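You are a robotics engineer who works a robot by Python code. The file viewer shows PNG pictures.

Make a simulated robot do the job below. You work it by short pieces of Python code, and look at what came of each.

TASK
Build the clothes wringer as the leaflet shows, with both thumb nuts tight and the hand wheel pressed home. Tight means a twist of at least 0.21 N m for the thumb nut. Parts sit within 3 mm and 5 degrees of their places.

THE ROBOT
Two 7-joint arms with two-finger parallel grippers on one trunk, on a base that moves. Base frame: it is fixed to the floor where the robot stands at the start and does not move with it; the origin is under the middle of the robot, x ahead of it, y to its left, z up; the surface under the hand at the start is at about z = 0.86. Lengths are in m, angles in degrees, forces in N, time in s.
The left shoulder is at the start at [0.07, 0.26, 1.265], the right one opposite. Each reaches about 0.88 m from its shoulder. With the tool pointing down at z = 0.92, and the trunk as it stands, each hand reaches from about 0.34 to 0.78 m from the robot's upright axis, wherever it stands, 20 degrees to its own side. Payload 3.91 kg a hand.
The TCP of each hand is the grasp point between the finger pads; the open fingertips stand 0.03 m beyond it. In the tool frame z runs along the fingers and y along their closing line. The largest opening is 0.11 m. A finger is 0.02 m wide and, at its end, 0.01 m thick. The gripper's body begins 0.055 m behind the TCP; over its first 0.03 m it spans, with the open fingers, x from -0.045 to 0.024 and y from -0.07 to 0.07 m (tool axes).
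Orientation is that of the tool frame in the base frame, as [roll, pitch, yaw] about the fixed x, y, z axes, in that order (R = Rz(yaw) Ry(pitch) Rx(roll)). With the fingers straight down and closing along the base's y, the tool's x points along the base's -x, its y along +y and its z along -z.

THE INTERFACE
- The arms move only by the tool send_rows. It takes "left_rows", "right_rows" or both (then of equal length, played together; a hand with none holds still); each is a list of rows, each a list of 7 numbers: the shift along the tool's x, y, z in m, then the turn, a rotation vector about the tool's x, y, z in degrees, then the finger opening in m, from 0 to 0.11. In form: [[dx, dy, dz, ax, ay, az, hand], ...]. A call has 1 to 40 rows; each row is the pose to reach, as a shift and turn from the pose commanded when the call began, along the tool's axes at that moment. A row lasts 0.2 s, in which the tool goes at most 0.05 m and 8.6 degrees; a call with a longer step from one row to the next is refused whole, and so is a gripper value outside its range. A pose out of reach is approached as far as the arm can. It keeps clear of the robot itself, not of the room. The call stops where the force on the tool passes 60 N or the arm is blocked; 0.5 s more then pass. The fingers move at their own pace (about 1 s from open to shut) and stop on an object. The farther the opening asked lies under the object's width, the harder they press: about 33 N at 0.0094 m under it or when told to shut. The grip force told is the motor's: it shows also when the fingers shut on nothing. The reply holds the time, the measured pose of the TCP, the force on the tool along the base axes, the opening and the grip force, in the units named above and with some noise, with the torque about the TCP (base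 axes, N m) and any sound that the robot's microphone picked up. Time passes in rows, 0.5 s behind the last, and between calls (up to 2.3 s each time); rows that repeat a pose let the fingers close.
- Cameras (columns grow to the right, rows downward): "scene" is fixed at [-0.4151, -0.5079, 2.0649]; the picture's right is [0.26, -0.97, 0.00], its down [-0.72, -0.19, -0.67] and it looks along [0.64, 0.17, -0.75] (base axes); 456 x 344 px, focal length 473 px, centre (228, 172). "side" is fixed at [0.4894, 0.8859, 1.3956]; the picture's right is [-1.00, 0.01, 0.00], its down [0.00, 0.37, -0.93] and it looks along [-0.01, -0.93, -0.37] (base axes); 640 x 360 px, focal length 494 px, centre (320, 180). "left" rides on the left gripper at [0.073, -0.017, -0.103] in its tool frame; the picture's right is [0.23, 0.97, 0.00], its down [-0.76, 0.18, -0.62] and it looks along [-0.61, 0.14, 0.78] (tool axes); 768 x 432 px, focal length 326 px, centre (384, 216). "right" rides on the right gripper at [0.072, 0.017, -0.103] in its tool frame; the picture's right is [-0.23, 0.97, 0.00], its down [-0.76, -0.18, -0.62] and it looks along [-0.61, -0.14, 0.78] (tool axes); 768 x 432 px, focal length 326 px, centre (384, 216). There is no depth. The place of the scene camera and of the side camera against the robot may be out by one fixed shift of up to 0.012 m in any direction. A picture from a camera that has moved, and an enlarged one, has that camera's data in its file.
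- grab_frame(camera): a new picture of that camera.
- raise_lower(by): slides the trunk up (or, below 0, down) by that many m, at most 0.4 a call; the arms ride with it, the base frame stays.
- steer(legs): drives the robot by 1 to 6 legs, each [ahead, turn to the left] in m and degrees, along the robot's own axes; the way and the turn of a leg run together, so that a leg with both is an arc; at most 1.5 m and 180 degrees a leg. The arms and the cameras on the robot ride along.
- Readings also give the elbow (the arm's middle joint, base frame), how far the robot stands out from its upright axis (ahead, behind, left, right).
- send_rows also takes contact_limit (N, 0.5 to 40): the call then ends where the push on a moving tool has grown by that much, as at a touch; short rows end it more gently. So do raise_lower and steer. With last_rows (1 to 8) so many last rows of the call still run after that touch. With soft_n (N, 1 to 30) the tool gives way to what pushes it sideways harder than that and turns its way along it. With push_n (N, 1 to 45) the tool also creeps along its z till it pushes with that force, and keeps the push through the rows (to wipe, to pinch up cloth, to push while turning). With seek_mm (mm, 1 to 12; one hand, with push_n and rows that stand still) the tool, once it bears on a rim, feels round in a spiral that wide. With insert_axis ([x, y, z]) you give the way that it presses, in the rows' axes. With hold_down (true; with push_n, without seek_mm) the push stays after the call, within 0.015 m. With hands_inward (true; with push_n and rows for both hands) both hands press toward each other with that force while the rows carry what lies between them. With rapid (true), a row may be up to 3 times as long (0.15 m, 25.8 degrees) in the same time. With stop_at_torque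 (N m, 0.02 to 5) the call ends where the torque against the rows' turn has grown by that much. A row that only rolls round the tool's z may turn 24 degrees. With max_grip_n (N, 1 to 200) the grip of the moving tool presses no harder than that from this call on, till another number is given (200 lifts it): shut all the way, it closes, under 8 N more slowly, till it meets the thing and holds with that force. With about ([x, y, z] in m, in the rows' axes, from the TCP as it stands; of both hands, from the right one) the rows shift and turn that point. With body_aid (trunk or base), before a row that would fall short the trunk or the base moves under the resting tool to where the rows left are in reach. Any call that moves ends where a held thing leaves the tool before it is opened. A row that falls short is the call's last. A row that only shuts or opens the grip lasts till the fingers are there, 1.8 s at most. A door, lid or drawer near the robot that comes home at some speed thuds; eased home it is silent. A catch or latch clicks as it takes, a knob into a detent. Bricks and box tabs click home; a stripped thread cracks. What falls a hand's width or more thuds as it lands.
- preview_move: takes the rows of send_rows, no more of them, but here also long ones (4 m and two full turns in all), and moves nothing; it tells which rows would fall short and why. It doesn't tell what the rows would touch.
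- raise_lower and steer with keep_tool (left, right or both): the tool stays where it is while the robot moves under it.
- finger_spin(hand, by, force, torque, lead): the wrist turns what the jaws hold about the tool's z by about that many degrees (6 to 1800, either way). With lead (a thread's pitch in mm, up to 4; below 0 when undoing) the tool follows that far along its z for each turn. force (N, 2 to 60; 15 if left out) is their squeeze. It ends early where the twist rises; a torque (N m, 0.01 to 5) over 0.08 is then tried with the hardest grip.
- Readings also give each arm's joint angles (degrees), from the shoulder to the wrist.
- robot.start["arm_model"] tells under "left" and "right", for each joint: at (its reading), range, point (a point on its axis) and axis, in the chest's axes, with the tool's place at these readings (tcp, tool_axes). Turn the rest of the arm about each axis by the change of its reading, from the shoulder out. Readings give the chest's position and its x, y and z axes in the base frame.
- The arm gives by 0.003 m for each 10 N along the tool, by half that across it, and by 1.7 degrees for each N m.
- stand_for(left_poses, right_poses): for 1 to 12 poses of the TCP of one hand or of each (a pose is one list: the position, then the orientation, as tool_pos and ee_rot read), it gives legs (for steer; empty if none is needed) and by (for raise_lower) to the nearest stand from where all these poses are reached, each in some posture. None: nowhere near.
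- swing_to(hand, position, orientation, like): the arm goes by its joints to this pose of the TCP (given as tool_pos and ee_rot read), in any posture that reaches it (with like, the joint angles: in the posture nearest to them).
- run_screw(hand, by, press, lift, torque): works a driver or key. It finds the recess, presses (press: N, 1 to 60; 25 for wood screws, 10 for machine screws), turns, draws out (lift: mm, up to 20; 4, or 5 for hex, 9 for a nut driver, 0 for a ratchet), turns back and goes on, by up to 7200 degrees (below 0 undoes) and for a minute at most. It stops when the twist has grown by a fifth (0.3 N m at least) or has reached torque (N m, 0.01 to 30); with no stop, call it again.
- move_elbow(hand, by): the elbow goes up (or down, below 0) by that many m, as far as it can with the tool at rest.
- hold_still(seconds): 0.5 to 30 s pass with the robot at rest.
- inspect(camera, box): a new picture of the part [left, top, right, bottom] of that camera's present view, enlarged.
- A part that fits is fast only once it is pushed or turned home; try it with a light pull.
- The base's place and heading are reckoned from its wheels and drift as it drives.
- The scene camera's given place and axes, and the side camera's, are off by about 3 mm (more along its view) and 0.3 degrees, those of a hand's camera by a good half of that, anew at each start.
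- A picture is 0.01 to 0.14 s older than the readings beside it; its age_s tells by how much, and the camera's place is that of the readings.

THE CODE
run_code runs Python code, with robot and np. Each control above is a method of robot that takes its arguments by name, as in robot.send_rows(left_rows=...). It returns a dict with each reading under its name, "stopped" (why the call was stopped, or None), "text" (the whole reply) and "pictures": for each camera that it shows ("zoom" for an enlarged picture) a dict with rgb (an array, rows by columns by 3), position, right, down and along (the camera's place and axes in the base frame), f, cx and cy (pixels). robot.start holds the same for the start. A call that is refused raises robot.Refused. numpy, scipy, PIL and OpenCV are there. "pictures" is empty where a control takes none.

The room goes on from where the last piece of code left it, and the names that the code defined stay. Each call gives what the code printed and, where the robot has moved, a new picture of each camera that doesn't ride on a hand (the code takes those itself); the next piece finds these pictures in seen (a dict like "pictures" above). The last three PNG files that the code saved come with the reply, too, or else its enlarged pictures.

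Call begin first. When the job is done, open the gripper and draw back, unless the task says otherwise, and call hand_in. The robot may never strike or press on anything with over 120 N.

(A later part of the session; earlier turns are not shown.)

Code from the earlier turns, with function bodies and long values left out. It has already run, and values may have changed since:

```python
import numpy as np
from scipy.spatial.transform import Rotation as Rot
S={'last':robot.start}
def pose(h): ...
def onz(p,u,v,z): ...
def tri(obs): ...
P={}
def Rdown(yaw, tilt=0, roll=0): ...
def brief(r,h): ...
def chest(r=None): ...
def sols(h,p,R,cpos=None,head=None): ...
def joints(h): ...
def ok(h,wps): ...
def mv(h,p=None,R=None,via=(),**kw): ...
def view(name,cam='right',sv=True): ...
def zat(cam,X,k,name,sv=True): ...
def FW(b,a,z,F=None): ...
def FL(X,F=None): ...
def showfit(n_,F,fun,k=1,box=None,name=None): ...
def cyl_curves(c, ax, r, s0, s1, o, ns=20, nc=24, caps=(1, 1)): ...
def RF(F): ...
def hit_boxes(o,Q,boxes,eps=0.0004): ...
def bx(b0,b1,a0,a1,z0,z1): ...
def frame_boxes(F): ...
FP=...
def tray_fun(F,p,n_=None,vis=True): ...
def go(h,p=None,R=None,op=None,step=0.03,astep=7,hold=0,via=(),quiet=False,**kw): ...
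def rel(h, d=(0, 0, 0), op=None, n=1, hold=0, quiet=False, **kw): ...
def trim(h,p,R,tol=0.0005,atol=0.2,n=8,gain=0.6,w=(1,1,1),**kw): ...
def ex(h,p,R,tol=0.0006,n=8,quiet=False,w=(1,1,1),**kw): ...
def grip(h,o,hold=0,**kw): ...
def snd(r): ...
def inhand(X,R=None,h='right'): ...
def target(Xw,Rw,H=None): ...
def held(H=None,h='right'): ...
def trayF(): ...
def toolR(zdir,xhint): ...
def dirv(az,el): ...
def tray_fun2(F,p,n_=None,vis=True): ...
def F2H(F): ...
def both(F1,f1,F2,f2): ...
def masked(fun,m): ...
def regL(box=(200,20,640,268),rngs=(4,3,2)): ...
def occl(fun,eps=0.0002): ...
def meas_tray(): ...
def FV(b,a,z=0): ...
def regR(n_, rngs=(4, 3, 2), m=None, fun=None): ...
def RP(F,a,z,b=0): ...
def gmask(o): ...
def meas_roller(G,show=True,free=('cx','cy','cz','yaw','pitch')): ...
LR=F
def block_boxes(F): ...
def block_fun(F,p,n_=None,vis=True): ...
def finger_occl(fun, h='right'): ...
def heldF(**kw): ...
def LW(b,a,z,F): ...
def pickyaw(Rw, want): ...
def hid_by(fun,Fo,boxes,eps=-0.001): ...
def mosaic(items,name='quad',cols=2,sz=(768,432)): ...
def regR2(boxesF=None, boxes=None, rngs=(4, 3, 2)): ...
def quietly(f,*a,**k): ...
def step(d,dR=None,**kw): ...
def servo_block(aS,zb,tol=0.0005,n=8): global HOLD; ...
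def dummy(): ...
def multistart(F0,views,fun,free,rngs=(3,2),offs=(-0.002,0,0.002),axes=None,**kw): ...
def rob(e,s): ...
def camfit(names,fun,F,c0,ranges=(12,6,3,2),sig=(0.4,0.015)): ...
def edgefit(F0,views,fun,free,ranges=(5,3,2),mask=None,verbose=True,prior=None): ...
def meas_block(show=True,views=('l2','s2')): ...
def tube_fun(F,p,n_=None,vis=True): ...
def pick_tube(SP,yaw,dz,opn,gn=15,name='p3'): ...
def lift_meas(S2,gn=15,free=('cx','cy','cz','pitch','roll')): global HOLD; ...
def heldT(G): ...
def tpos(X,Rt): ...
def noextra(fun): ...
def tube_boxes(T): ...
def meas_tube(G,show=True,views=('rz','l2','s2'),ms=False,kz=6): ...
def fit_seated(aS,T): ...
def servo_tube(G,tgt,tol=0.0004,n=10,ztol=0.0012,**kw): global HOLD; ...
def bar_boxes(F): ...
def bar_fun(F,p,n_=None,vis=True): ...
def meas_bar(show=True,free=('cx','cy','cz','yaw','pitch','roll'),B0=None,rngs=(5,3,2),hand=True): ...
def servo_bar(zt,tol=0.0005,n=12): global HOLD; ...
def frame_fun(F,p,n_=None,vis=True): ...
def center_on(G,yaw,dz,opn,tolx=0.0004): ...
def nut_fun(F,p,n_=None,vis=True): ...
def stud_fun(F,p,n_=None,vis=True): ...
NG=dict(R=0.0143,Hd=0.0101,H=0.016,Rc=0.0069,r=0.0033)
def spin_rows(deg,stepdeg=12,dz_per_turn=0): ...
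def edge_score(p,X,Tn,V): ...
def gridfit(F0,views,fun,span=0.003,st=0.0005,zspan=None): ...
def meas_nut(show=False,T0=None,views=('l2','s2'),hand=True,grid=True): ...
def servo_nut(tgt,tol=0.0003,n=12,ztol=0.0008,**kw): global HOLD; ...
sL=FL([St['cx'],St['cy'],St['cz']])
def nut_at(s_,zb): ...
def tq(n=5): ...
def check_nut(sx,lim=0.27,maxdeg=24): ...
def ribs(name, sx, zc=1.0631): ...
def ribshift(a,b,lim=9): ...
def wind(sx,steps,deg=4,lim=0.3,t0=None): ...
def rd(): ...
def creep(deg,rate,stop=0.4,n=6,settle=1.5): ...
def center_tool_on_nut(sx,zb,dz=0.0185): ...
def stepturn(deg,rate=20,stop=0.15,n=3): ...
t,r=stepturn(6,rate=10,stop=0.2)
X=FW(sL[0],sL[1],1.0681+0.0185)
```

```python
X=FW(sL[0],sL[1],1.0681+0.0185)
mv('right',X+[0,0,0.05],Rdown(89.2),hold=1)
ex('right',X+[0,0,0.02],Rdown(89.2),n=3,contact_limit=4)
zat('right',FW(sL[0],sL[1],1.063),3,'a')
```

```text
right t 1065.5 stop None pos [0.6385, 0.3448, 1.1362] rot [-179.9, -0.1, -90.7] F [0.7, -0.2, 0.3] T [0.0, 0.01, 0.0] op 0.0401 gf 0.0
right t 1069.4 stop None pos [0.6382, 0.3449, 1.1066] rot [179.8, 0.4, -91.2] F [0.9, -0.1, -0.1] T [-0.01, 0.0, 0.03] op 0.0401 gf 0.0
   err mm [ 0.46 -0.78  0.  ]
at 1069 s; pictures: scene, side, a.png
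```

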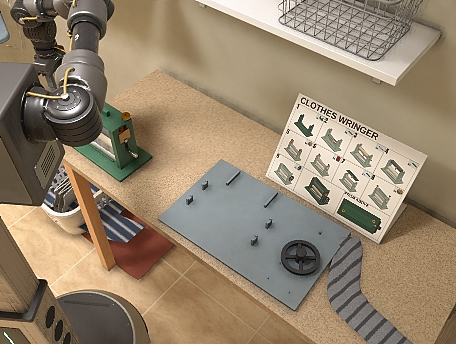

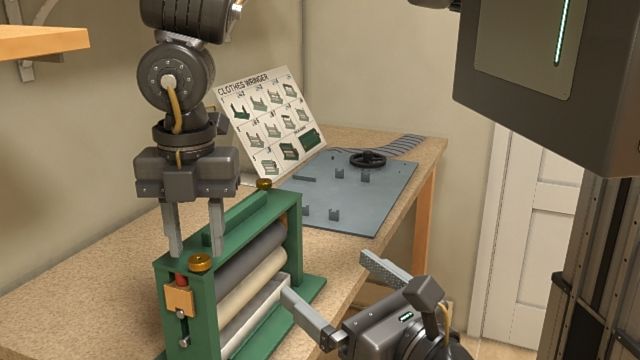

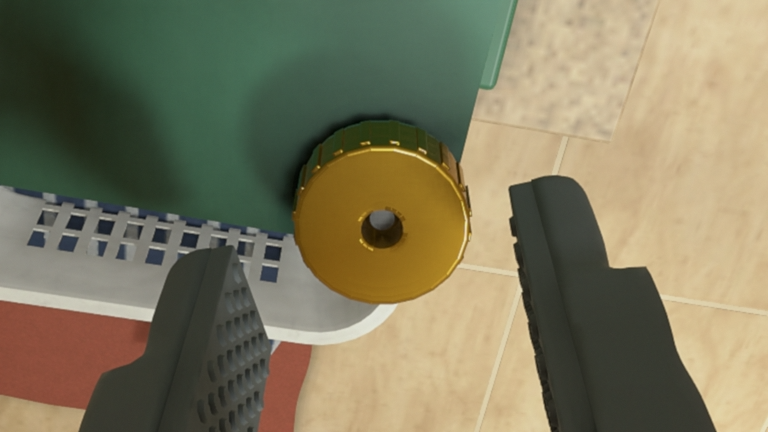

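```python
ex('right',X,Rdown(89.2),n=3,contact_limit=4)
center_tool_on_nut(sL,1.0521)
t0,f0=tq(3);grip('right',0.0,hold=2,max_grip_n=200);t,f=tq(3);print('gripped',t0,t,f,S['last']['right_opening'])
S['ang']=0
t,r=stepturn(4,rate=10,stop=0.28);print(r['stopped'])
```

```text
right t 1072.8 stop None pos [0.6359, 0.3464, 1.0873] rot [-179.9, -0.1, -90.7] F [0.2, 0.0, -0.3] T [0.02, 0.0, -0.01] op 0.0401 gf 0.1
   err mm [-1.84  0.72  0.7 ]
0 in tool [ 2.61 -1.62 19.21] tilt [0.1 0.1 0. ]
1 in tool [ 1.83 -0.15 19.6 ] tilt [0.1 0.1 0. ]
2 in tool [-1.87  1.57 18.92] tilt [-0.21 -0.6  -0.  ]
3 in tool [ 1.99 -2.09 18.51] tilt [0.2 0.1 0. ]
4 in tool [-0.65  0.45 18.1 ] tilt [0.2 0.1 0. ]
5 in tool [-1.36  0.3  19.41] tilt [-0.5  -0.09 -0.  ]
right t 1079.1 stop None pos [0.6381, 0.3436, 1.0852] rot [180.0, -0.3, -90.7] F [0.4, 0.1, -0.9] T [-0.02, 0.0, 0.02] op 0.0252 gf 32.5
gripped [0.0033 0.0033 0.    ] [-0.0033  0.0067  0.0333] [-0.0333 -0.1     0.0333] 0.0252
ang 0.2 moving -0.17 rest 0.043 [-0.8 -0.4  0.5] 0.0251 ['stopped in row 2 (right hand): the torque grew by the amount']
stopped in row 2 (right hand): the torque grew by the amount asked; the commanded pose is now the measured one
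at 1084 s; pictures: scene, side, 1925_zoom.png, 1928_zoom.png, 1931_zoom.png
```

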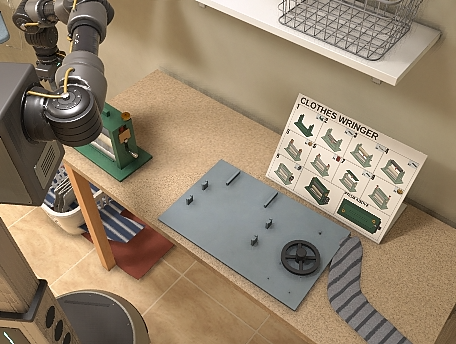

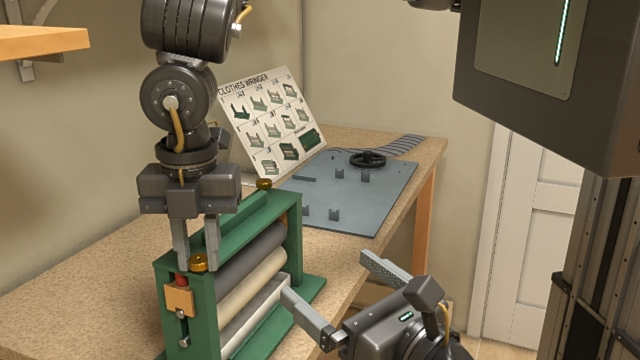

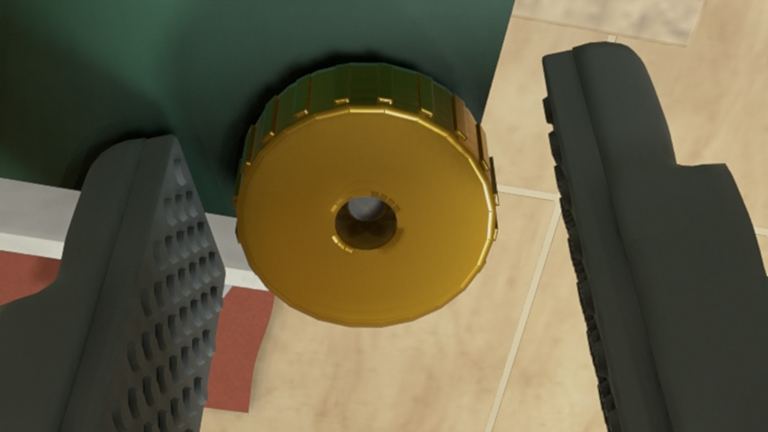

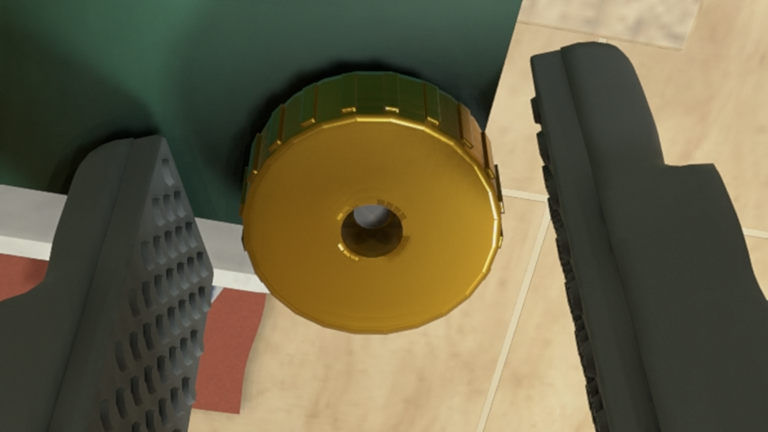

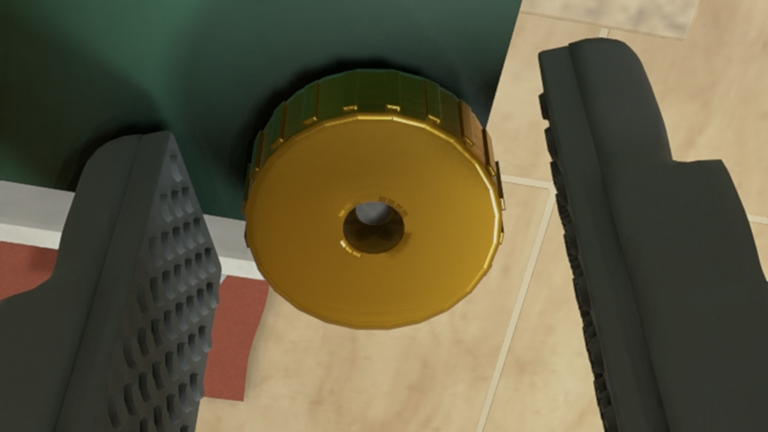

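```python
grip('right',0.04,hold=3)
rel('right',(0,0,0.055),n=3)
mv('right',np.array([0.58,0.087,1.14]),Rdown(170),hold=0)
mv('right',np.array([0.45,-0.35,1.04]),Rdown(170),via=[(np.array([0.58,-0.05,1.135]),Rdown(170)),(np.array([0.55,-0.18,1.06]),Rdown(170))],op=0.08,hold=1)
print(joints('right'))
for yw in range(0,360,45):
    s_=sols('right',np.array([0.329,-0.523,0.905]),Rdown(yw));print(yw,np.round(s_[:1],2) if len(s_) else None)
view('a','right')
```

```text
right t 1085.1 stop None pos [0.6382, 0.3441, 1.0849] rot [-180.0, -0.2, -90.9] F [-0.1, -0.6, -0.3] T [0.0, 0.0, -0.02] op 0.04 gf 0.1
right t 1086.3 stop None pos [0.6369, 0.3431, 1.1412] rot [-180.0, -0.2, -90.9] F [-0.4, 0.9, 0.1] T [0.0, 0.0, 0.0] op 0.04 gf 0.1
right t 1089.1 stop None pos [0.5811, 0.0883, 1.1409] rot [-180.0, -0.1, -10.1] F [-0.1, 0.4, -0.5] T [0.0, 0.0, 0.01] op 0.04 gf 0.1
right t 1093.5 stop None pos [0.4507, -0.3508, 1.0377] rot [-179.9, 0.0, -10.1] F [0.3, 0.4, 0.4] T [0.02, 0.02, 0.02] op 0.0802 gf 0.0
[  97.1  103.1 -114.6  105.9  -73.4   -6.3  -68.2]
0 [[ 22.    -2.96  38.02  98.73  53.22 -62.   -92.72 -25.35   0.25  -0.26
    1.12]]
45 [[ 22.    -2.96  38.02  98.73  53.22 -62.   -92.72 -70.35   0.25  -0.26
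    1.12]]
90 [[  22.     -2.96   38.02   98.73   53.22  -62.    -92.72 -115.35    0.25
    -0.26    1.12]]
135 [[ 22.     5.93  37.73  76.52  53.22  62.   -92.72  93.2    0.3   -0.25
    1.12]]
180 [[ 22.     5.93  37.73  76.52  53.22  62.   -92.72  48.2    0.3   -0.25
    1.12]]
225 [[ 22.    -2.96  38.02  98.73  53.22 -62.   -92.72 109.65   0.25  -0.26
    1.12]]
270 [[ 22.    -2.96  38.02  98.73  53.22 -62.   -92.72  64.65   0.25  -0.26
    1.12]]
315 [[ 22.    -2.96  38.02  98.73  53.22 -62.   -92.72  19.65   0.25  -0.26
    1.12]]
at 1093 s; pictures: scene, side, a.png
```

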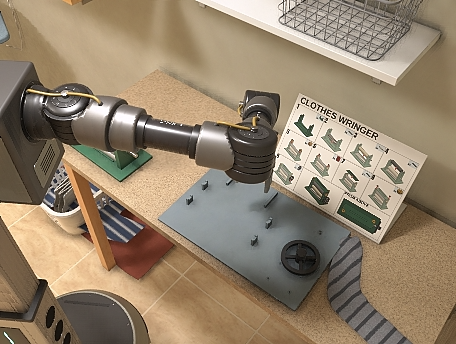

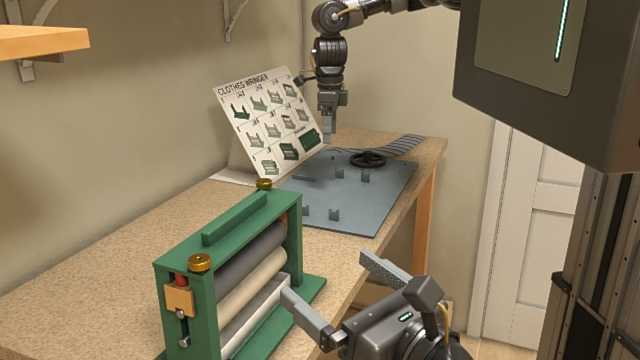

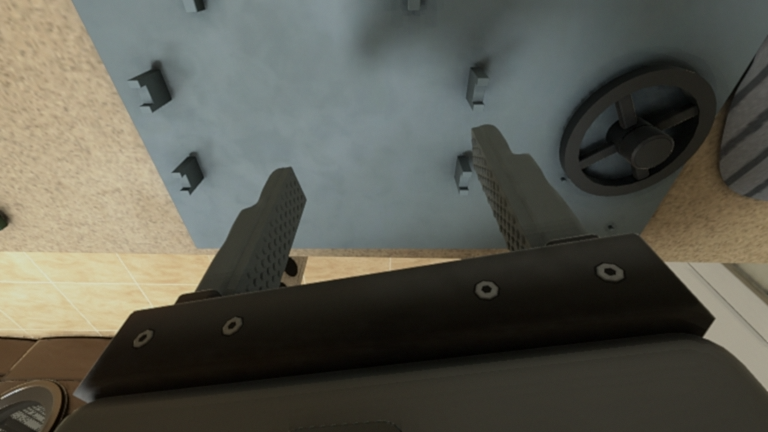

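```python
print(LR,NG,FP)
zat('right',np.array([0.329,-0.523,0.89]),3.5,'w0')
```

```text
{'cx': 0.6100158244327631, 'cy': 0.21763804894663144, 'cz': 0.93815040389631, 'yaw': -25.025878825701334, 'pitch': 0.01930127781309794, 'R': 0.024, 'L': 0.1095, 'r': 0.006, 'aL': 0.1438, 'aR': 0.1824} {'R': 0.0143, 'Hd': 0.0101, 'H': 0.016, 'Rc': 0.0069, 'r': 0.0033} {'cx': 0.6091, 'cy': 0.2172, 'yaw': -25.0, 'BL': 0.16900295882128683, 'BW': 0.0734593468417987, 'zb': 0.8728, 'ai': 0.1185, 'ao': 0.1383, 'UW': 0.04, 'zt': 1.0455, 'w1': 0.01576682068477791, 'w2': 0.006911931943715924, 'z1': 0.9860446425067476, 'z2': 0.9311506719024796, 'as_': 0.12791874469952286, 'bs': 0.027650944786419596, 'zs': 1.0633105258716034, 'RL': 0.08858221379072426, 'rb': 0.03142970658113334, 'zr': 0.8765143702226347, 'cz': 0.0}
at 1093 s; pictures: w0.png
```

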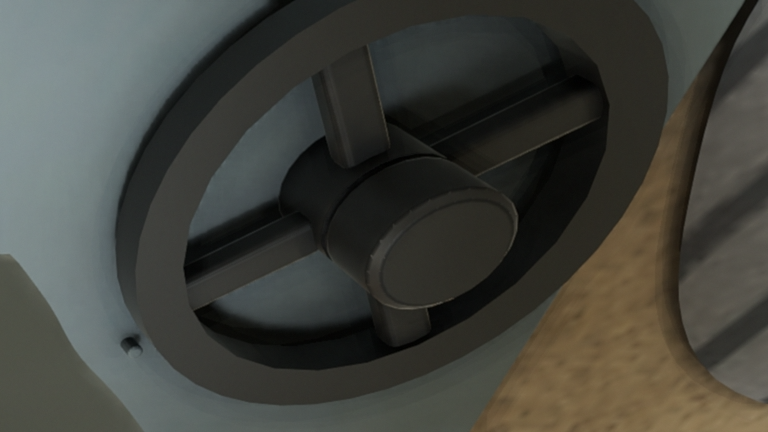

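```python
WC=np.array([0.329,-0.523,0.89])
zat('side',WC,6,'ws',False)
mv('right',np.array([0.335,-0.51,1.0]),Rdown(170),hold=2)
print(joints('right'),S['last']['chest position'])
zat('right',WC,2.6,'w1')
```

```text
right t 1095.6 stop None pos [0.3345, -0.5084, 1.0013] rot [180.0, 0.0, -10.1] F [0.1, 0.4, 0.9] T [-0.03, 0.0, -0.01] op 0.0802 gf 0.0
[  88.9  111.  -120.4   76.   -59.4    7.7 -103.4] [0.1112, 0.2443, 1.3957]
at 1096 s; pictures: scene, side, w1.png
```

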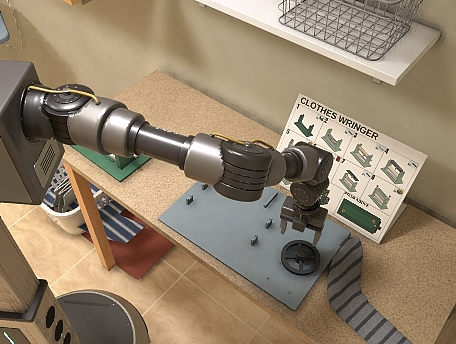

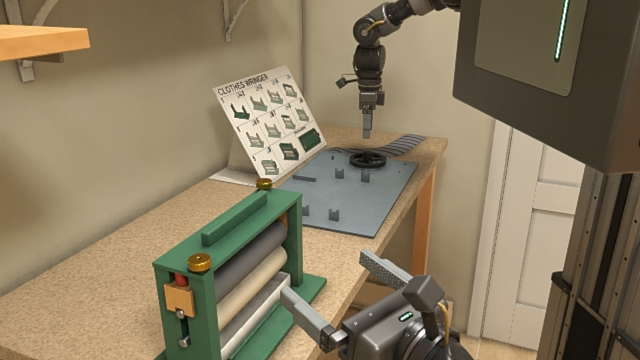

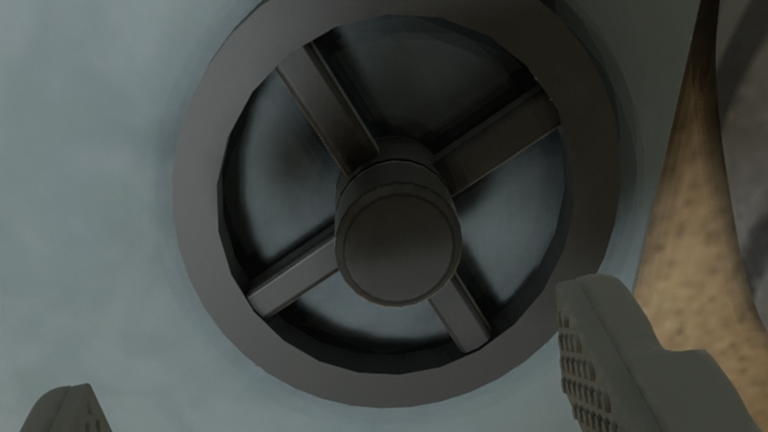

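```python
R1=Rdown(150)
mv('right',np.array([0.40,-0.50,0.96]),Rdown(170),hold=2);view('w2f',sv=False);zat('right',WC,2.4,'w2',False)
print(joints('right'))
mv('right',np.array([0.33,-0.43,0.96]),Rdown(200),hold=2);view('w3f',sv=False);zat('right',WC,2.4,'w3',False)
print(joints('right'))
mosaic([('w2',None,None),('w3',None,None),('ws',None,None),('w3f',None,None)])
```

```text
right t 1097.0 stop None pos [0.4011, -0.5024, 0.9609] rot [-180.0, -0.1, -9.5] F [-0.4, 0.2, 0.2] T [0.0, 0.02, 0.02] op 0.0802 gf 0.0
[  92.7   98.5 -136.4   70.   -47.9   13.4  -94. ]
right t 1098.7 stop None pos [0.3311, -0.4291, 0.9595] rot [179.9, 0.1, 19.9] F [-0.1, 0.7, 0.0] T [0.0, 0.02, -0.01] op 0.0802 gf 0.1
[  82.7  111.  -127.5   94.8  -45.8   -0.8 -117.8]
at 1099 s; pictures: scene, side, quad.png
```

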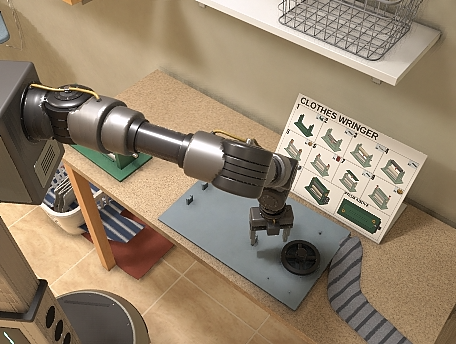

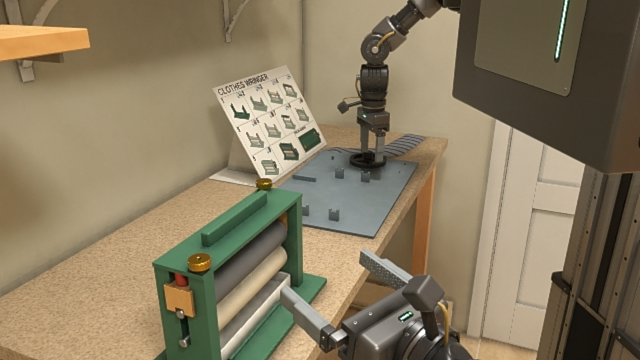

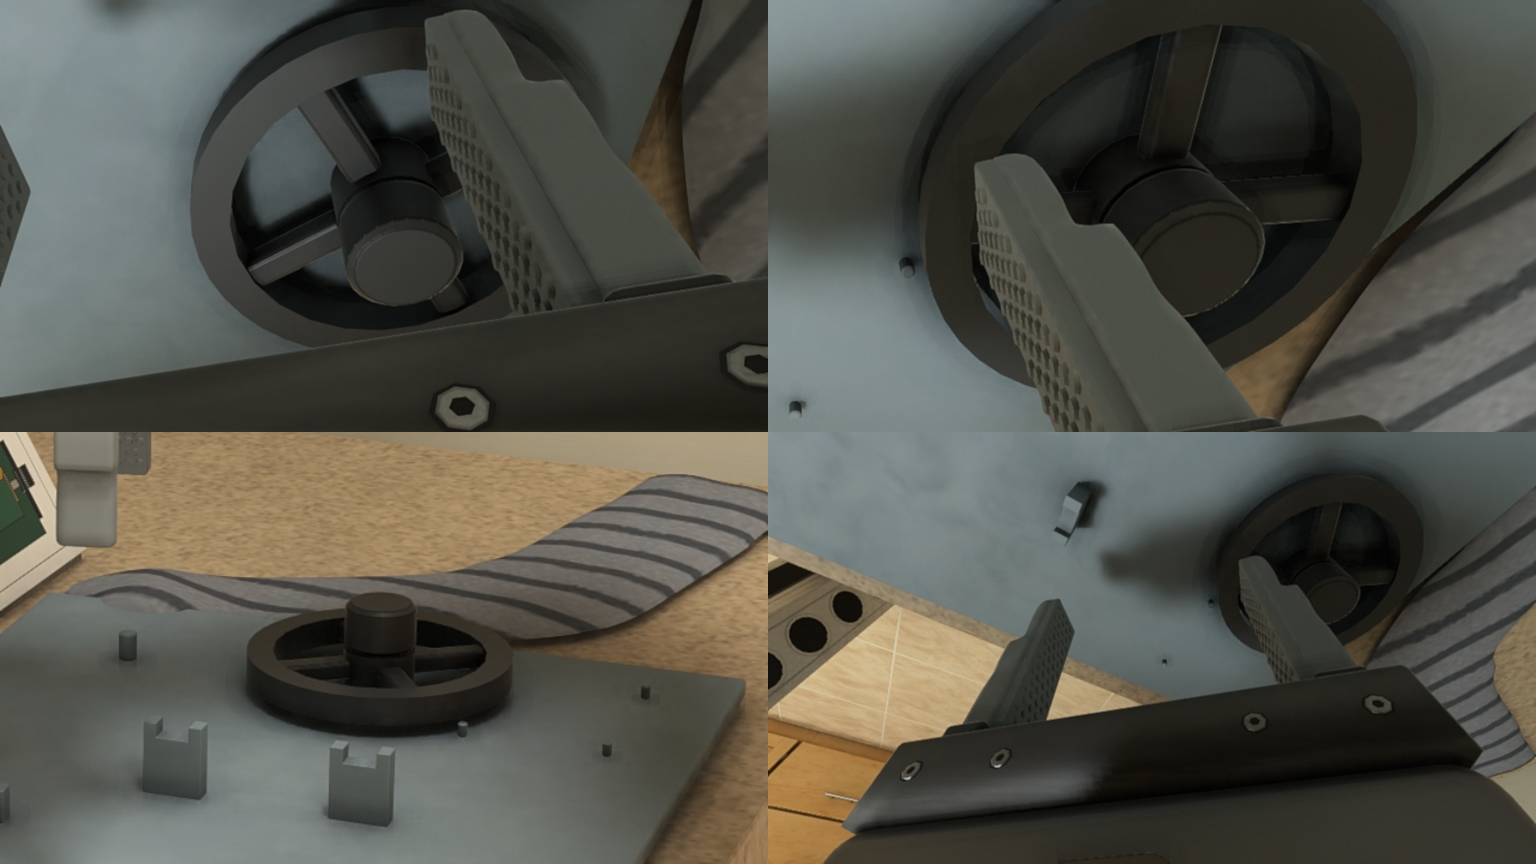

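```python
print(P['ws']['rgb'].shape)
k_=P['ws']['rgb'].shape[1]/768
Xk,e=tri([(P['w0'],444,251),(P['w1'],398,248),(P['w2'],405,263),(P['ws'],381*k_,170*k_)]);print(Xk,e)
def axF(F):return RF({**F,'yaw':0}).apply([0,0,1])
def ring_hit(o,X,c,ax,Ri,Ro,s0,s1,n=60):
    # sample along the ray near the wheel
    d=o-X;L=np.linalg.norm(d,axis=1,keepdims=True);d=d/L;ts=np.linspace(0.0015,0.12,n)
    Q=X[:,None,:]+d[:,None,:]*ts[None,:,None]-c;h=Q@ax;rr=np.linalg.norm(Q-h[...,None]*ax,axis=2)
    return ((h>s0)&(h<s1)&(rr>=Ri)&(rr<Ro)).any(1)
def circ(c,ax,r,s,n):
    e1=np.cross(ax,[0.3,0.5,0.81]);e1/=np.linalg.norm(e1);e2=np.cross(ax,e1);th=np.linspace(0,2*np.pi,n,endpoint=False)
    return c+s*ax+r*(np.outer(np.cos(th),e1)+np.outer(np.sin(th),e2)),-np.outer(np.sin(th),e1)+np.outer(np.cos(th),e2)
def wheel_core(F,c,ax,p,vis=True):
    o=p['position'];parts=[]
    parts.append(cyl_curves(c,ax,F['Rk']-0.0003,-F['Hk'],-0.0005,o,0,30,(0,1)))
    parts.append(cyl_curves(c,ax,F['Rk'],-F['Hk'],-0.001,o,8,30,(1,0)))
    parts.append(cyl_curves(c,ax,F['Ro'],-F['h0'],-F['h1'],o,3,70))
    for s in(-F['h1'],-F['h0']):
        X,T=circ(c,ax,F['Ri'],s,60);parts.append((X,T,np.ones(len(X),bool)))
    parts.append(cyl_curves(c,ax,F['Rh'],-F['H'],-F['Hk'],o,4,30,(1,0)))
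    X,T=circ(c,ax,F['rb'],-F['H'],20);parts.append((X,T,np.full(len(X),(o-c)@ax<-F['H'])))
    X=np.vstack([q[0] for q in parts]);T=np.vstack([q[1] for q in parts]);V=np.concatenate([q[2] for q in parts])
    if vis:
        e=0.0004
        V=V&~ring_hit(o,X,c,ax,F['Ri']+e,F['Ro']-e,-F['h0']+e,-F['h1']-e,120)&~ring_hit(o,X,c,ax,0,F['Rk']-2*e,-F['H']+e,-3*e,120)
    return X,T,V
def wheel_fun(F,p,n_=None,vis=True):
    return wheel_core(F,np.array([F['cx'],F['cy'],F['cz']]),axF(F),p,vis)
WH=dict(cx=Xk[0],cy=Xk[1],cz=Xk[2],pitch=0,roll=0,Rk=0.014,Hk=0.02,Ro=0.055,Ri=0.043,h1=0.023,h0=0.035,Rh=0.014,H=Xk[2]-0.870,rb=0.006)
mosaic([(n,WH,wheel_fun) for n in('w0','w1','w2','ws')])
```

```text
(360, 640, 3)
[ 0.3289 -0.5249  0.91  ] [0.0008, 0.0013, 0.0007, 0.0013]
at 1099 s; pictures: quad.png
```

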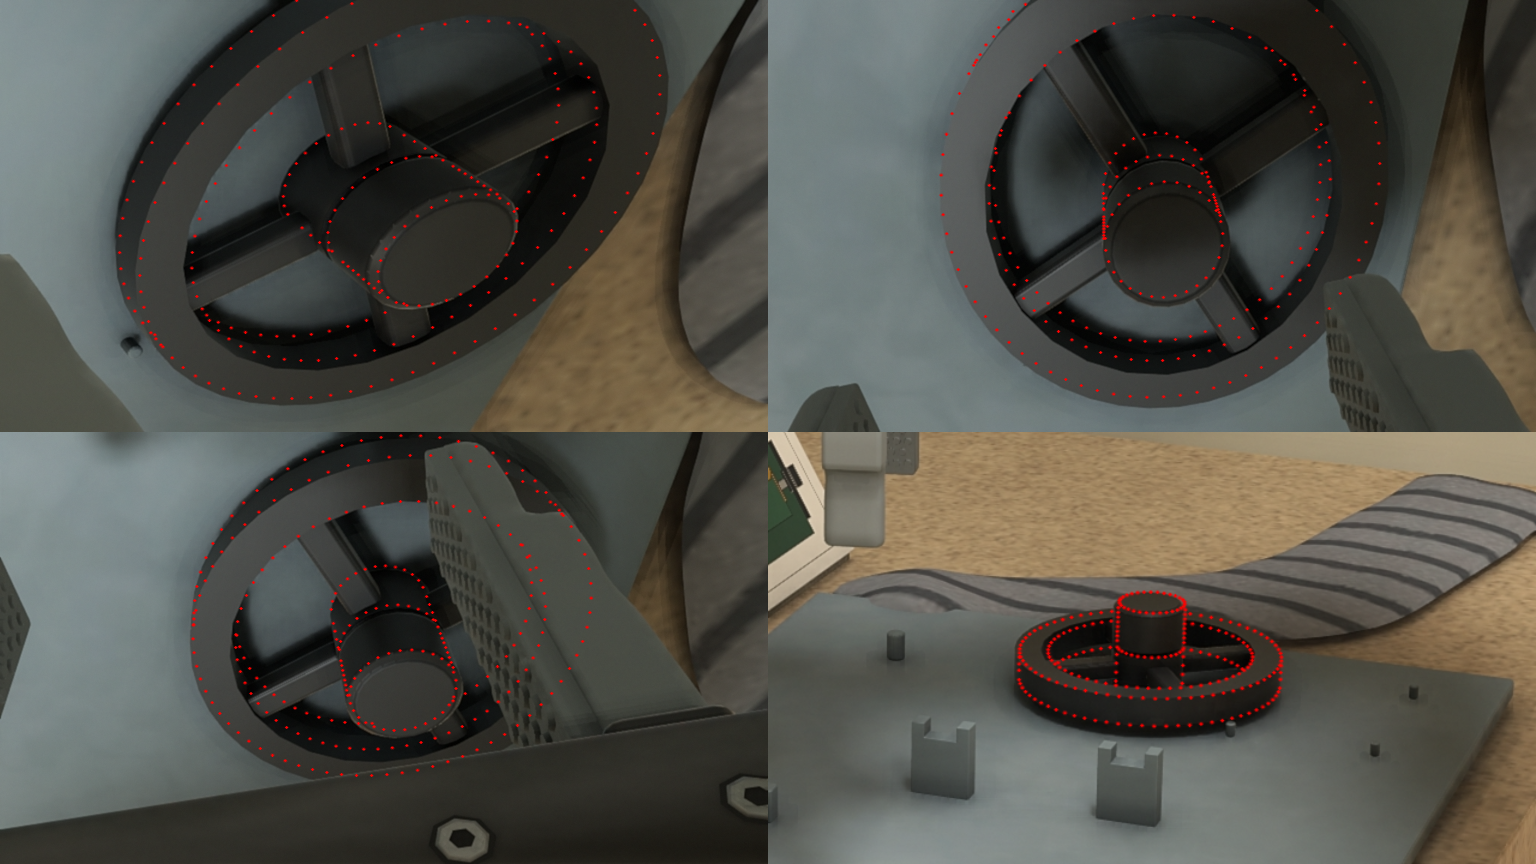

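```python
def focc(fun,opn=None):
    def fn(F,p,n_=None,vis=True):
        X,T,V=fun(F,p,n_,vis)
        if vis and p.get('tool') is not None:
            pt,Rt=p['tool'];o=(opn or S['last']['right_opening'])/2
            B=[bx(-0.0125,0.0125,s_*(o-0.002),s_*(o+0.013),0.0325,-0.056) for s_ in(1,-1)]+[bx(-0.0125,0.0125,s_*(o-0.002),s_*(o+0.018),0.003,-0.056) for s_ in(1,-1)]+[bx(-0.046,0.027,-0.07,0.07,-0.054,-0.12)]
            V=V&~hit_boxes(Rt.inv().apply(p['position']-pt),Rt.inv().apply(X-pt),B,-0.0007)
        return X,T,V
    return fn
wf=focc(wheel_fun,0.08)
for n in('w0','w1','w2','w3','ws'):
    G=gridfit(WH,[n],wf,0.004,0.0005,0.0);G=edgefit(G,[n],wf,['cx','cy','Ro','Ri','Rk','h1','h0','Hk'],(3,2))
WH2=edgefit(WH,['w0','w1','w2','w3','ws'],wf,['cx','cy','cz','Rk','Hk','Ro','Ri','h1','h0','Rh','H'],(6,4,3,2))
mosaic([(n,WH2,wf) for n in('w0','w1','w2','w3')])
```

```text
{'cx': 0.3294, 'cy': -0.524, 'Ro': 0.056, 'Ri': 0.0447, 'Rk': 0.0151, 'h1': 0.0209, 'h0': 0.0328, 'Hk': 0.0169} n 198 inl 183 med 0.14
{'cx': 0.3266, 'cy': -0.5237, 'Ro': 0.0549, 'Ri': 0.0437, 'Rk': 0.0138, 'h1': 0.0212, 'h0': 0.0334, 'Hk': 0.0159} n 149 inl 102 med 0.45
{'cx': 0.3278, 'cy': -0.5247, 'Ro': 0.0561, 'Ri': 0.0447, 'Rk': 0.0146, 'h1': 0.0209, 'h0': 0.0329, 'Hk': 0.0187} n 120 inl 105 med 0.18
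{'cx': 0.3276, 'cy': -0.5258, 'Ro': 0.0563, 'Ri': 0.0449, 'Rk': 0.0151, 'h1': 0.0215, 'h0': 0.0337, 'Hk': 0.0189} n 92 inl 74 med 0.2
{'cx': 0.3302, 'cy': -0.5225, 'Ro': 0.0562, 'Ri': 0.0447, 'Rk': 0.015, 'h1': 0.0213, 'h0': 0.0387, 'Hk': 0.0173} n 236 inl 206 med 0.1
{'cx': 0.328, 'cy': -0.525, 'cz': 0.9111, 'Rk': 0.015, 'Hk': 0.0195, 'Ro': 0.0558, 'Ri': 0.0444, 'h1': 0.0229, 'h0': 0.0406, 'Rh': 0.015, 'H': 0.0417} n 781 inl 446 med 0.56
at 1099 s; pictures: quad.png
```

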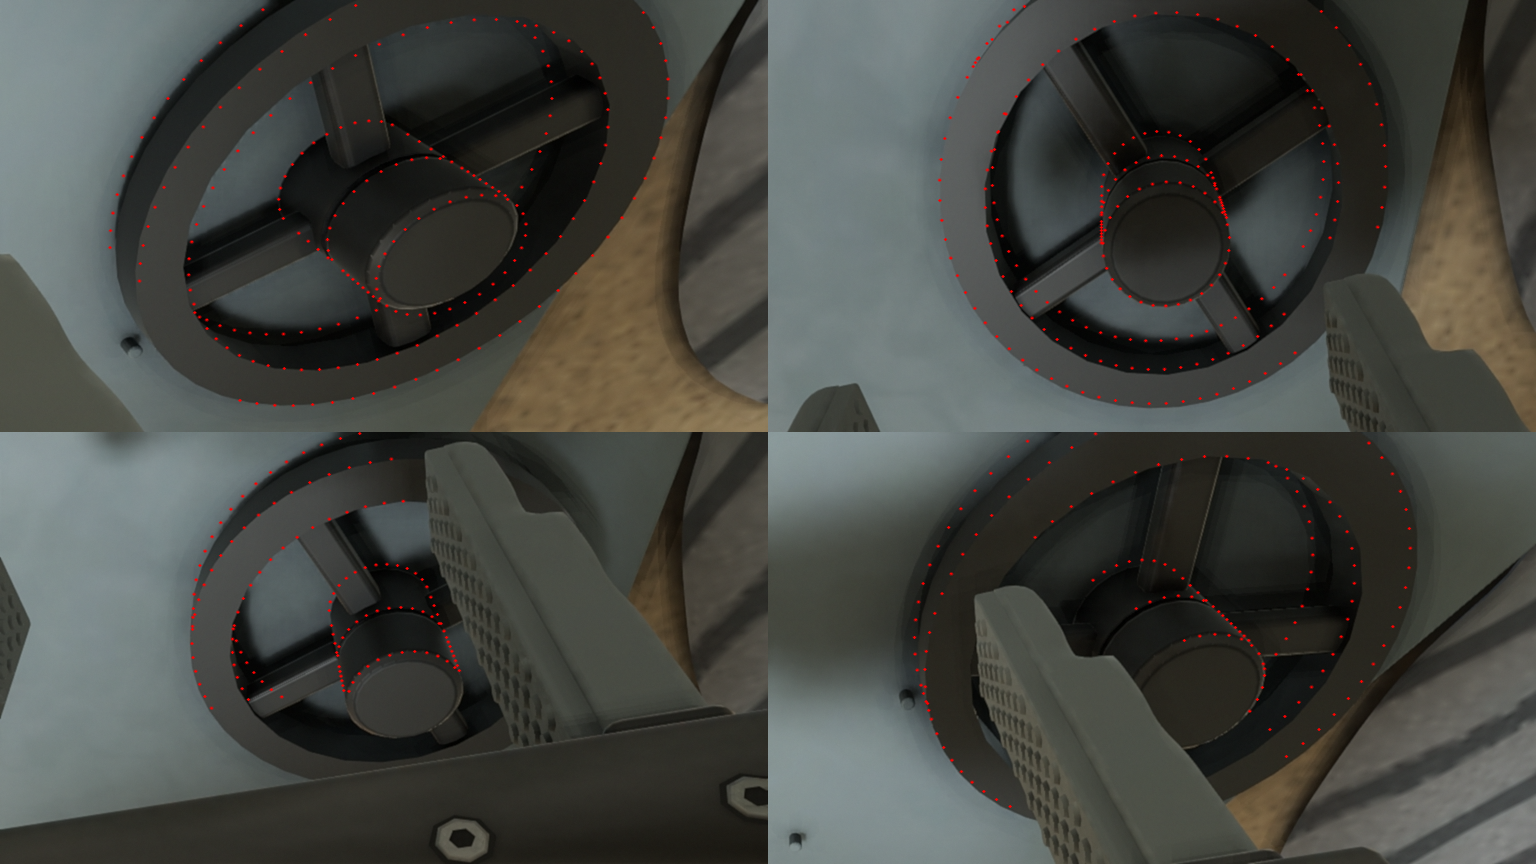

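```python
WG=dict(Rk=0.015,Hk=0.018,Ro=0.056,Ri=0.0447,h1=0.021,h0=0.033,Rh=0.015,H=0.040,rb=0.006)
WH.update(WG);WH.update(cx=0.3275,cy=-0.5245,cz=0.910)
a_=onz(P['w1'],535,105,0.888);b_=onz(P['w1'],262,303,0.888);print('spoke yaw',np.degrees(np.arctan2(*(a_-b_)[[1,0]])))
a_=onz(P['w1'],295,55,0.888);b_=onz(P['w1'],478,343,0.888);print('spoke yaw',np.degrees(np.arctan2(*(a_-b_)[[1,0]])))
for u,v in[(152,88),(188,173),(478,84),(463,171),(192,5),(413,5)]:
    X=onz(P['a'],u,v,0.89);print(np.round(X,3),np.round(FL(X),3))
am=robot.start['arm_model']['right'];print(am)
aV=FV(0,1,0);print(aV)
for tilt in(0,15,30):
  for xh in([0,0,1],):
    R=toolR(dirv(65,-tilt),xh)
    for a in(-0.26,-0.21):
        s_=sols('right',FW(0,a,0.938),R);print(tilt,a,np.round(s_[:2],2) if len(s_) else None)
```

```text
spoke yaw -76.28419938559182
spoke yaw 11.442411273601136
[ 0.518 -0.189  0.89 ] [ 0.089 -0.406  0.89 ]
[ 0.451 -0.159  0.89 ] [ 0.015 -0.408  0.89 ]
[ 0.426 -0.414  0.89 ] [ 0.101 -0.649  0.89 ]
[ 0.358 -0.385  0.89 ] [ 0.027 -0.652  0.89 ]
[ 0.547 -0.254  0.89 ] [ 0.143 -0.454  0.89 ]
[ 0.491 -0.386  0.89 ] [ 0.148 -0.597  0.89 ]
{'at': [126.33, 50.6, -108.94, 128.61, -83.65, 23.68, 165.65], 'range': [[-66.0, 170.0], [-23.0, 147.0], [-147.0, 147.0], [2.0, 144.0], [-84.0, 84.0], [-115.0, 115.0], [-172.0, 172.0]], 'point': [[0.0698, -0.1876, 0.0001], [0.0698, -0.2599, 0.0001], [0.1279, -0.3476, 0.0428], [0.2875, -0.5337, 0.1478], [0.3826, -0.32, 0.1369], [0.4127, -0.3277, 0.0659], [0.4127, -0.3277, 0.0109]], 'axis': [[0.0, -1.0, 0.0002], [0.5926, -0.0001, -0.8055], [0.5113, -0.7726, 0.3763], [-0.3586, 0.2062, 0.9105], [0.8869, -0.229, 0.4012], [0.2498, 0.9683, 0.0006], [-0.0004, 0.0007, -1.0]], 'slides': [False, False, False, False, False, False, False], 'tcp': [0.4127, -0.3276, -0.1241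], 'tool_axes': [[-1.0, 0.0019, 0.0004], [0.0019, 1.0, 0.0007], [-0.0004, 0.0007, -1.0]]}
[0.4226 0.9063 0.    ]
0 -0.26 [[  42.      6.63   60.46  -79.71   87.31   42.     45.21 -129.76    0.31
    -0.31    1.18]
 [  41.25    5.14   60.42  -77.09   87.57   40.     45.61 -130.75    0.3
    -0.31    1.18]]
0 -0.21 [[  41.39   14.99   57.23  -87.57   88.97   42.     38.58 -130.61    0.33
    -0.29    1.17]
 [  40.44   13.47   57.26  -84.87   89.22   40.     39.01 -131.56    0.33
    -0.29    1.17]]
15 -0.26 [[  45.08   -5.91   48.23  -54.48   75.22   38.     66.08 -126.92    0.26
    -0.27    1.12]
 [  44.     -5.35   48.27  -55.81   74.88   40.     65.87 -125.6     0.26
    -0.27    1.12]]
15 -0.21 [[  44.      1.25   46.37  -63.21   76.47   40.     59.45 -127.57    0.29
    -0.25    1.12]
 [  43.19    0.58   46.31  -61.67   76.8    38.     59.73 -128.81    0.28
    -0.25    1.11]]
30 -0.26 [[  28.64   -8.97   36.1   -31.93   65.38   10.     86.36 -142.11    0.24
    -0.21    1.08]
 [  28.61   -8.94   36.    -32.33   65.25   12.     86.39 -140.48    0.23
    -0.21    1.08]]
30 -0.21 [[  33.8    -4.52   33.59  -38.49   65.84   18.     81.2  -137.71    0.25
    -0.19    1.07]
 [  33.78   -4.39   33.52  -39.07   65.62   20.     81.22 -136.16    0.25
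    -0.19    1.07]]
at 1099 s; pictures: none, as the robot has not moved
```

```python
TL=20
def Rpick(xaz,tl=TL):
    xh=dirv(xaz,0);z=-np.sin(np.radians(tl))*xh+np.array([0,0,-np.cos(np.radians(tl))]);return toolR(z,xh)
KT=np.array([WH['cx'],WH['cy'],WH['cz']])
for xaz in(57.5,-32.5,147.5,12):
    R=Rpick(xaz);tip=KT-[0,0,0.017];p=tip-R.apply([0,0,0.03])
    s_=sols('right',p,R)
    if len(s_):
        d=np.abs(s_[:,1:8]-joints('right')).sum(1);print(xaz,np.round(s_[0],2),'\n    near',np.round(s_[np.argmin(d)],2))
    print('   ',ok('right',[(p-R.apply([0,0,0.06]),R),(p,R)]))
E=FW(0.0006,0.1438,0.938)
c0,_=chest()
for dz in(0,-0.1,-0.2):
  for az,el in[(-115,0),(-115,-20),(-100,-15),(-85,-15),(-70,-15),(-70,-35),(-55,-10),(-85,-35)]:
    R=toolR(dirv(az,el),[0,0,1]);s_=sols('left',E-R.apply([0,0,0.03]),R,c0+[0,0,dz],9.6)
    print(dz,az,el,np.round(s_[0],2) if len(s_) else None)
```

```text
57.5 [  31.19  -28.29   92.9   -44.87   79.41  -30.     -2.79 -140.81    0.3
   -0.37    1.38] 
    near [   1.18   82.5    93.75 -145.82   78.3   -38.     -5.97 -147.46    0.28
   -0.38    1.37]
    True
-32.5 [  32.59   36.71   76.07 -114.41   34.69  -44.     51.48  -73.72    0.34
   -0.35    1.29] 
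    near [  20.01   44.03   77.63 -126.99   40.07  -34.     51.98  -64.57    0.34
   -0.35    1.31]
    True
147.5 [  35.75    0.13   92.87 -103.65   79.01   28.     -0.81  136.25    0.28
   -0.38    1.38] 
    near [  14.87  117.78  131.09 -132.13   76.22  -46.     -8.85   77.4     0.08
   -0.33    1.27]
PREVIEW: right hand would fall short: row 7, 8, 9, 10, 11 (row 7: joint 1, 7 at its end (1 is at the shoulder); short by 0.008 m and 12.0 degrees; another posture of the arm reaches the last pose; with body_aid the robot looks for a place from which the rows are in reach)
    False
12 [  36.     43.4    84.37 -108.7    58.44  -48.     18.67 -110.19    0.32
   -0.37    1.34] 
    near [  18.53   58.93   83.84 -128.47   59.69  -44.     20.63 -106.79    0.33
   -0.36    1.35]
    True
0 -115 0 None
0 -115 -20 None
0 -100 -15 None
0 -85 -15 None
0 -70 -15 None
0 -70 -35 None
0 -55 -10 [  40.     31.61   17.    -76.18   51.59   20.     47.89 -131.42    0.32
    0.62    1.08]
0 -85 -35 None
-0.1 -115 0 None
-0.1 -115 -20 None
-0.1 -100 -15 None
-0.1 -85 -15 [  38.83   48.13   15.83  -80.72   42.98    0.     75.99 -127.7     0.4
    0.63    1.05]
-0.1 -70 -15 [  46.14   41.02   23.14  -78.12   62.03   12.     54.18 -125.74    0.35
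    0.67    1.03]
-0.1 -70 -35 [  30.11   36.31    7.11  -58.2    33.9    -4.     84.22 -140.87    0.37
    0.57    1.  ]
-0.1 -55 -10 [  50.1    43.25   28.4   -93.07   77.48   32.     27.02 -121.9     0.34
    0.7     1.04]
-0.1 -85 -35 None
-0.2 -115 0 [  16.54   71.01    8.2  -104.06   32.      0.     98.46 -115.05    0.48
    0.59    1.07]
-0.2 -115 -20 None
-0.2 -100 -15 [  31.88   59.43   17.39  -85.55   48.47    0.     83.12 -115.73    0.44
    0.65    1.01]
-0.2 -85 -15 [  49.46   54.03   26.46  -82.97   67.98    8.     60.29 -115.02    0.4
    0.7     0.99]
-0.2 -70 -15 [  54.69   50.16   31.69  -84.9    82.01   18.     39.39 -116.96    0.37
    0.72    0.98]
-0.2 -70 -35 [  42.21   37.06   19.21  -67.35   65.77   22.     61.01 -117.17    0.35
    0.64    0.91]
-0.2 -55 -10 [  48.29   53.82   35.28  -96.57   95.71   30.     13.69 -120.2     0.36
    0.74    1.  ]
-0.2 -85 -35 [  36.15   42.68   14.92  -63.02   52.51    0.     78.85 -122.61    0.38
    0.62    0.93]
at 1099 s; pictures: scene, side
```

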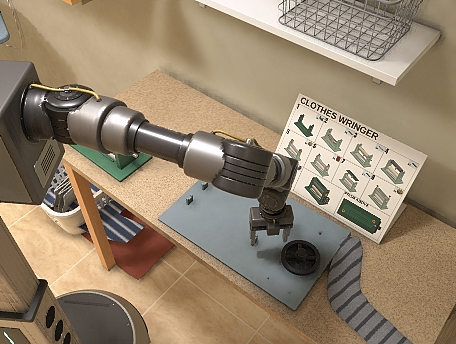

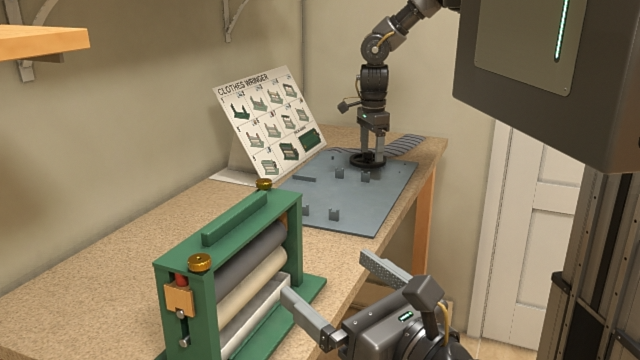

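```python
RP=Rpick(57.5)
def graspP(F,R=RP):return np.array([F['cx'],F['cy'],F['cz']-0.009])-R.apply([0,0,0.022])
pg=graspP(WH)
mv('right',pg-RP.apply([0,0,0.055]),RP,via=[(np.array([0.34,-0.47,0.99]),Rdown(215))],op=0.055,hold=2)
print(joints('right'))
wf=focc(wheel_fun)
zat('right',KT-[0,0,0.015],2.0,'w4',False)
G=gridfit(WH,['w4'],wf,0.005,0.0005,0.0);G=edgefit(G,['w4'],wf,['cx','cy','cz'],(3,2))
showfit('w4',G,wf)
```

```text
right t 1101.0 stop None pos [0.3404, -0.5033, 0.974] rot [-179.8, 19.8, 57.6] F [-0.2, -0.7, -0.1] T [0.01, 0.0, -0.04] op 0.0551 gf 0.0
[  67.1  100.8 -116.8   86.6  -50.8  -10.4 -149.9]
{'cx': 0.3271, 'cy': -0.5257, 'cz': 0.9107} n 220 inl 178 med 0.28
at 1101 s; pictures: scene, side, w4o.png
```

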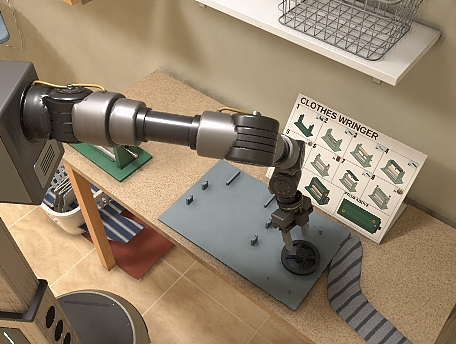

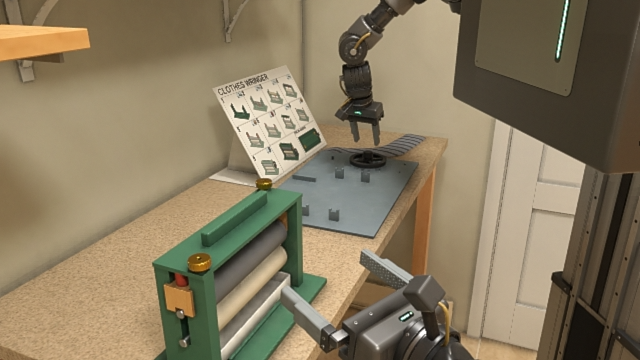

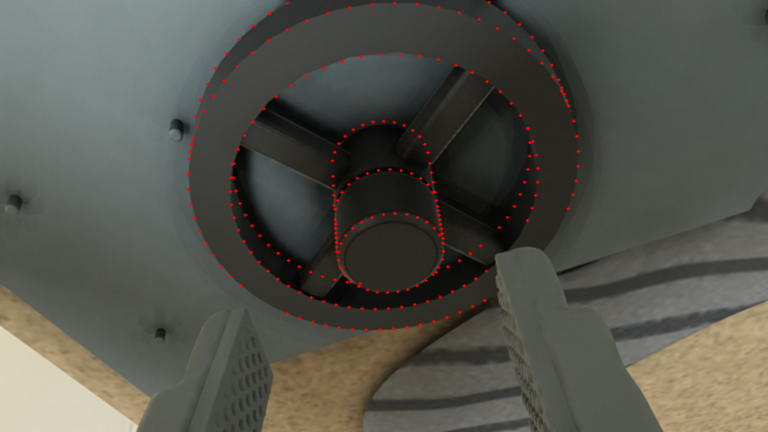

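```python
WH.update(cx=G['cx'],cy=G['cy'],cz=0.910)
pg=graspP(WH)
mv('right',pg-RP.apply([0,0,0.004]),RP,op=0.046,hold=1,contact_limit=4,step=0.01)
for i in range(6):
    zat('right',KT-[0,0,0.015],1.6,'w5',False)
    G=gridfit(WH,['w5'],wf,0.004,0.0005,0.0);G=edgefit(G,['w5'],wf,['cx','cy','cz'],(3,2))
    d=graspP(G)-pose('right')[0];dr=(RP*pose('right')[1].inv()).as_rotvec();print(np.round(d*1000,2),np.round(np.degrees(dr),2))
    if np.linalg.norm(d)<0.001:break
    r=step(d*0.6,Rot.from_rotvec(dr*0.6),contact_limit=4)
    if r['stopped']:print(r['stopped']);break
brief(S['last'],'right');showfit('w5',G,wf)
```

```text
right t 1103.5 stop None pos [0.3324, -0.5169, 0.9252] rot [179.9, 20.3, 57.4] F [0.7, -0.4, -0.3] T [-0.01, 0.0, -0.02] op 0.046 gf 0.1
{'cx': 0.3284, 'cy': -0.5255, 'cz': 0.9121} n 178 inl 132 med 0.4
[ 0.06 -2.21 -1.47] [ 0.3  -0.08  0.07]
{'cx': 0.3272, 'cy': -0.5253, 'cz': 0.9111} n 181 inl 135 med 0.44
[ 0.36 -1.38 -1.17] [ 0.3  -0.08 -0.03]
{'cx': 0.3281, 'cy': -0.5262, 'cz': 0.9109} n 179 inl 139 med 0.4
[ 0.85 -0.94 -1.52] [-0.32 -0.13  0.  ]
{'cx': 0.3287, 'cy': -0.5236, 'cz': 0.911} n 177 inl 131 med 0.42
[1.7  1.4  0.92] [-0.32 -0.13  0.  ]
{'cx': 0.328, 'cy': -0.526, 'cz': 0.9112} n 182 inl 140 med 0.42
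[-0.68 -0.3  -0.71] [ 0.13  0.03 -0.03]
{'cx': 0.3277, 'cy': -0.5245, 'cz': 0.9114} n 179 inl 137 med 0.42
[0.3  0.45 0.75] [ 0.13  0.03 -0.03]
right t 1107.0 stop None pos [0.3314, -0.5186, 0.9223] rot [179.9, 20.1, 57.5] F [0.4, -0.2, 0.1] T [-0.03, 0.01, -0.02] op 0.046 gf 0.0
at 1107 s; pictures: scene, side, w5o.png
```

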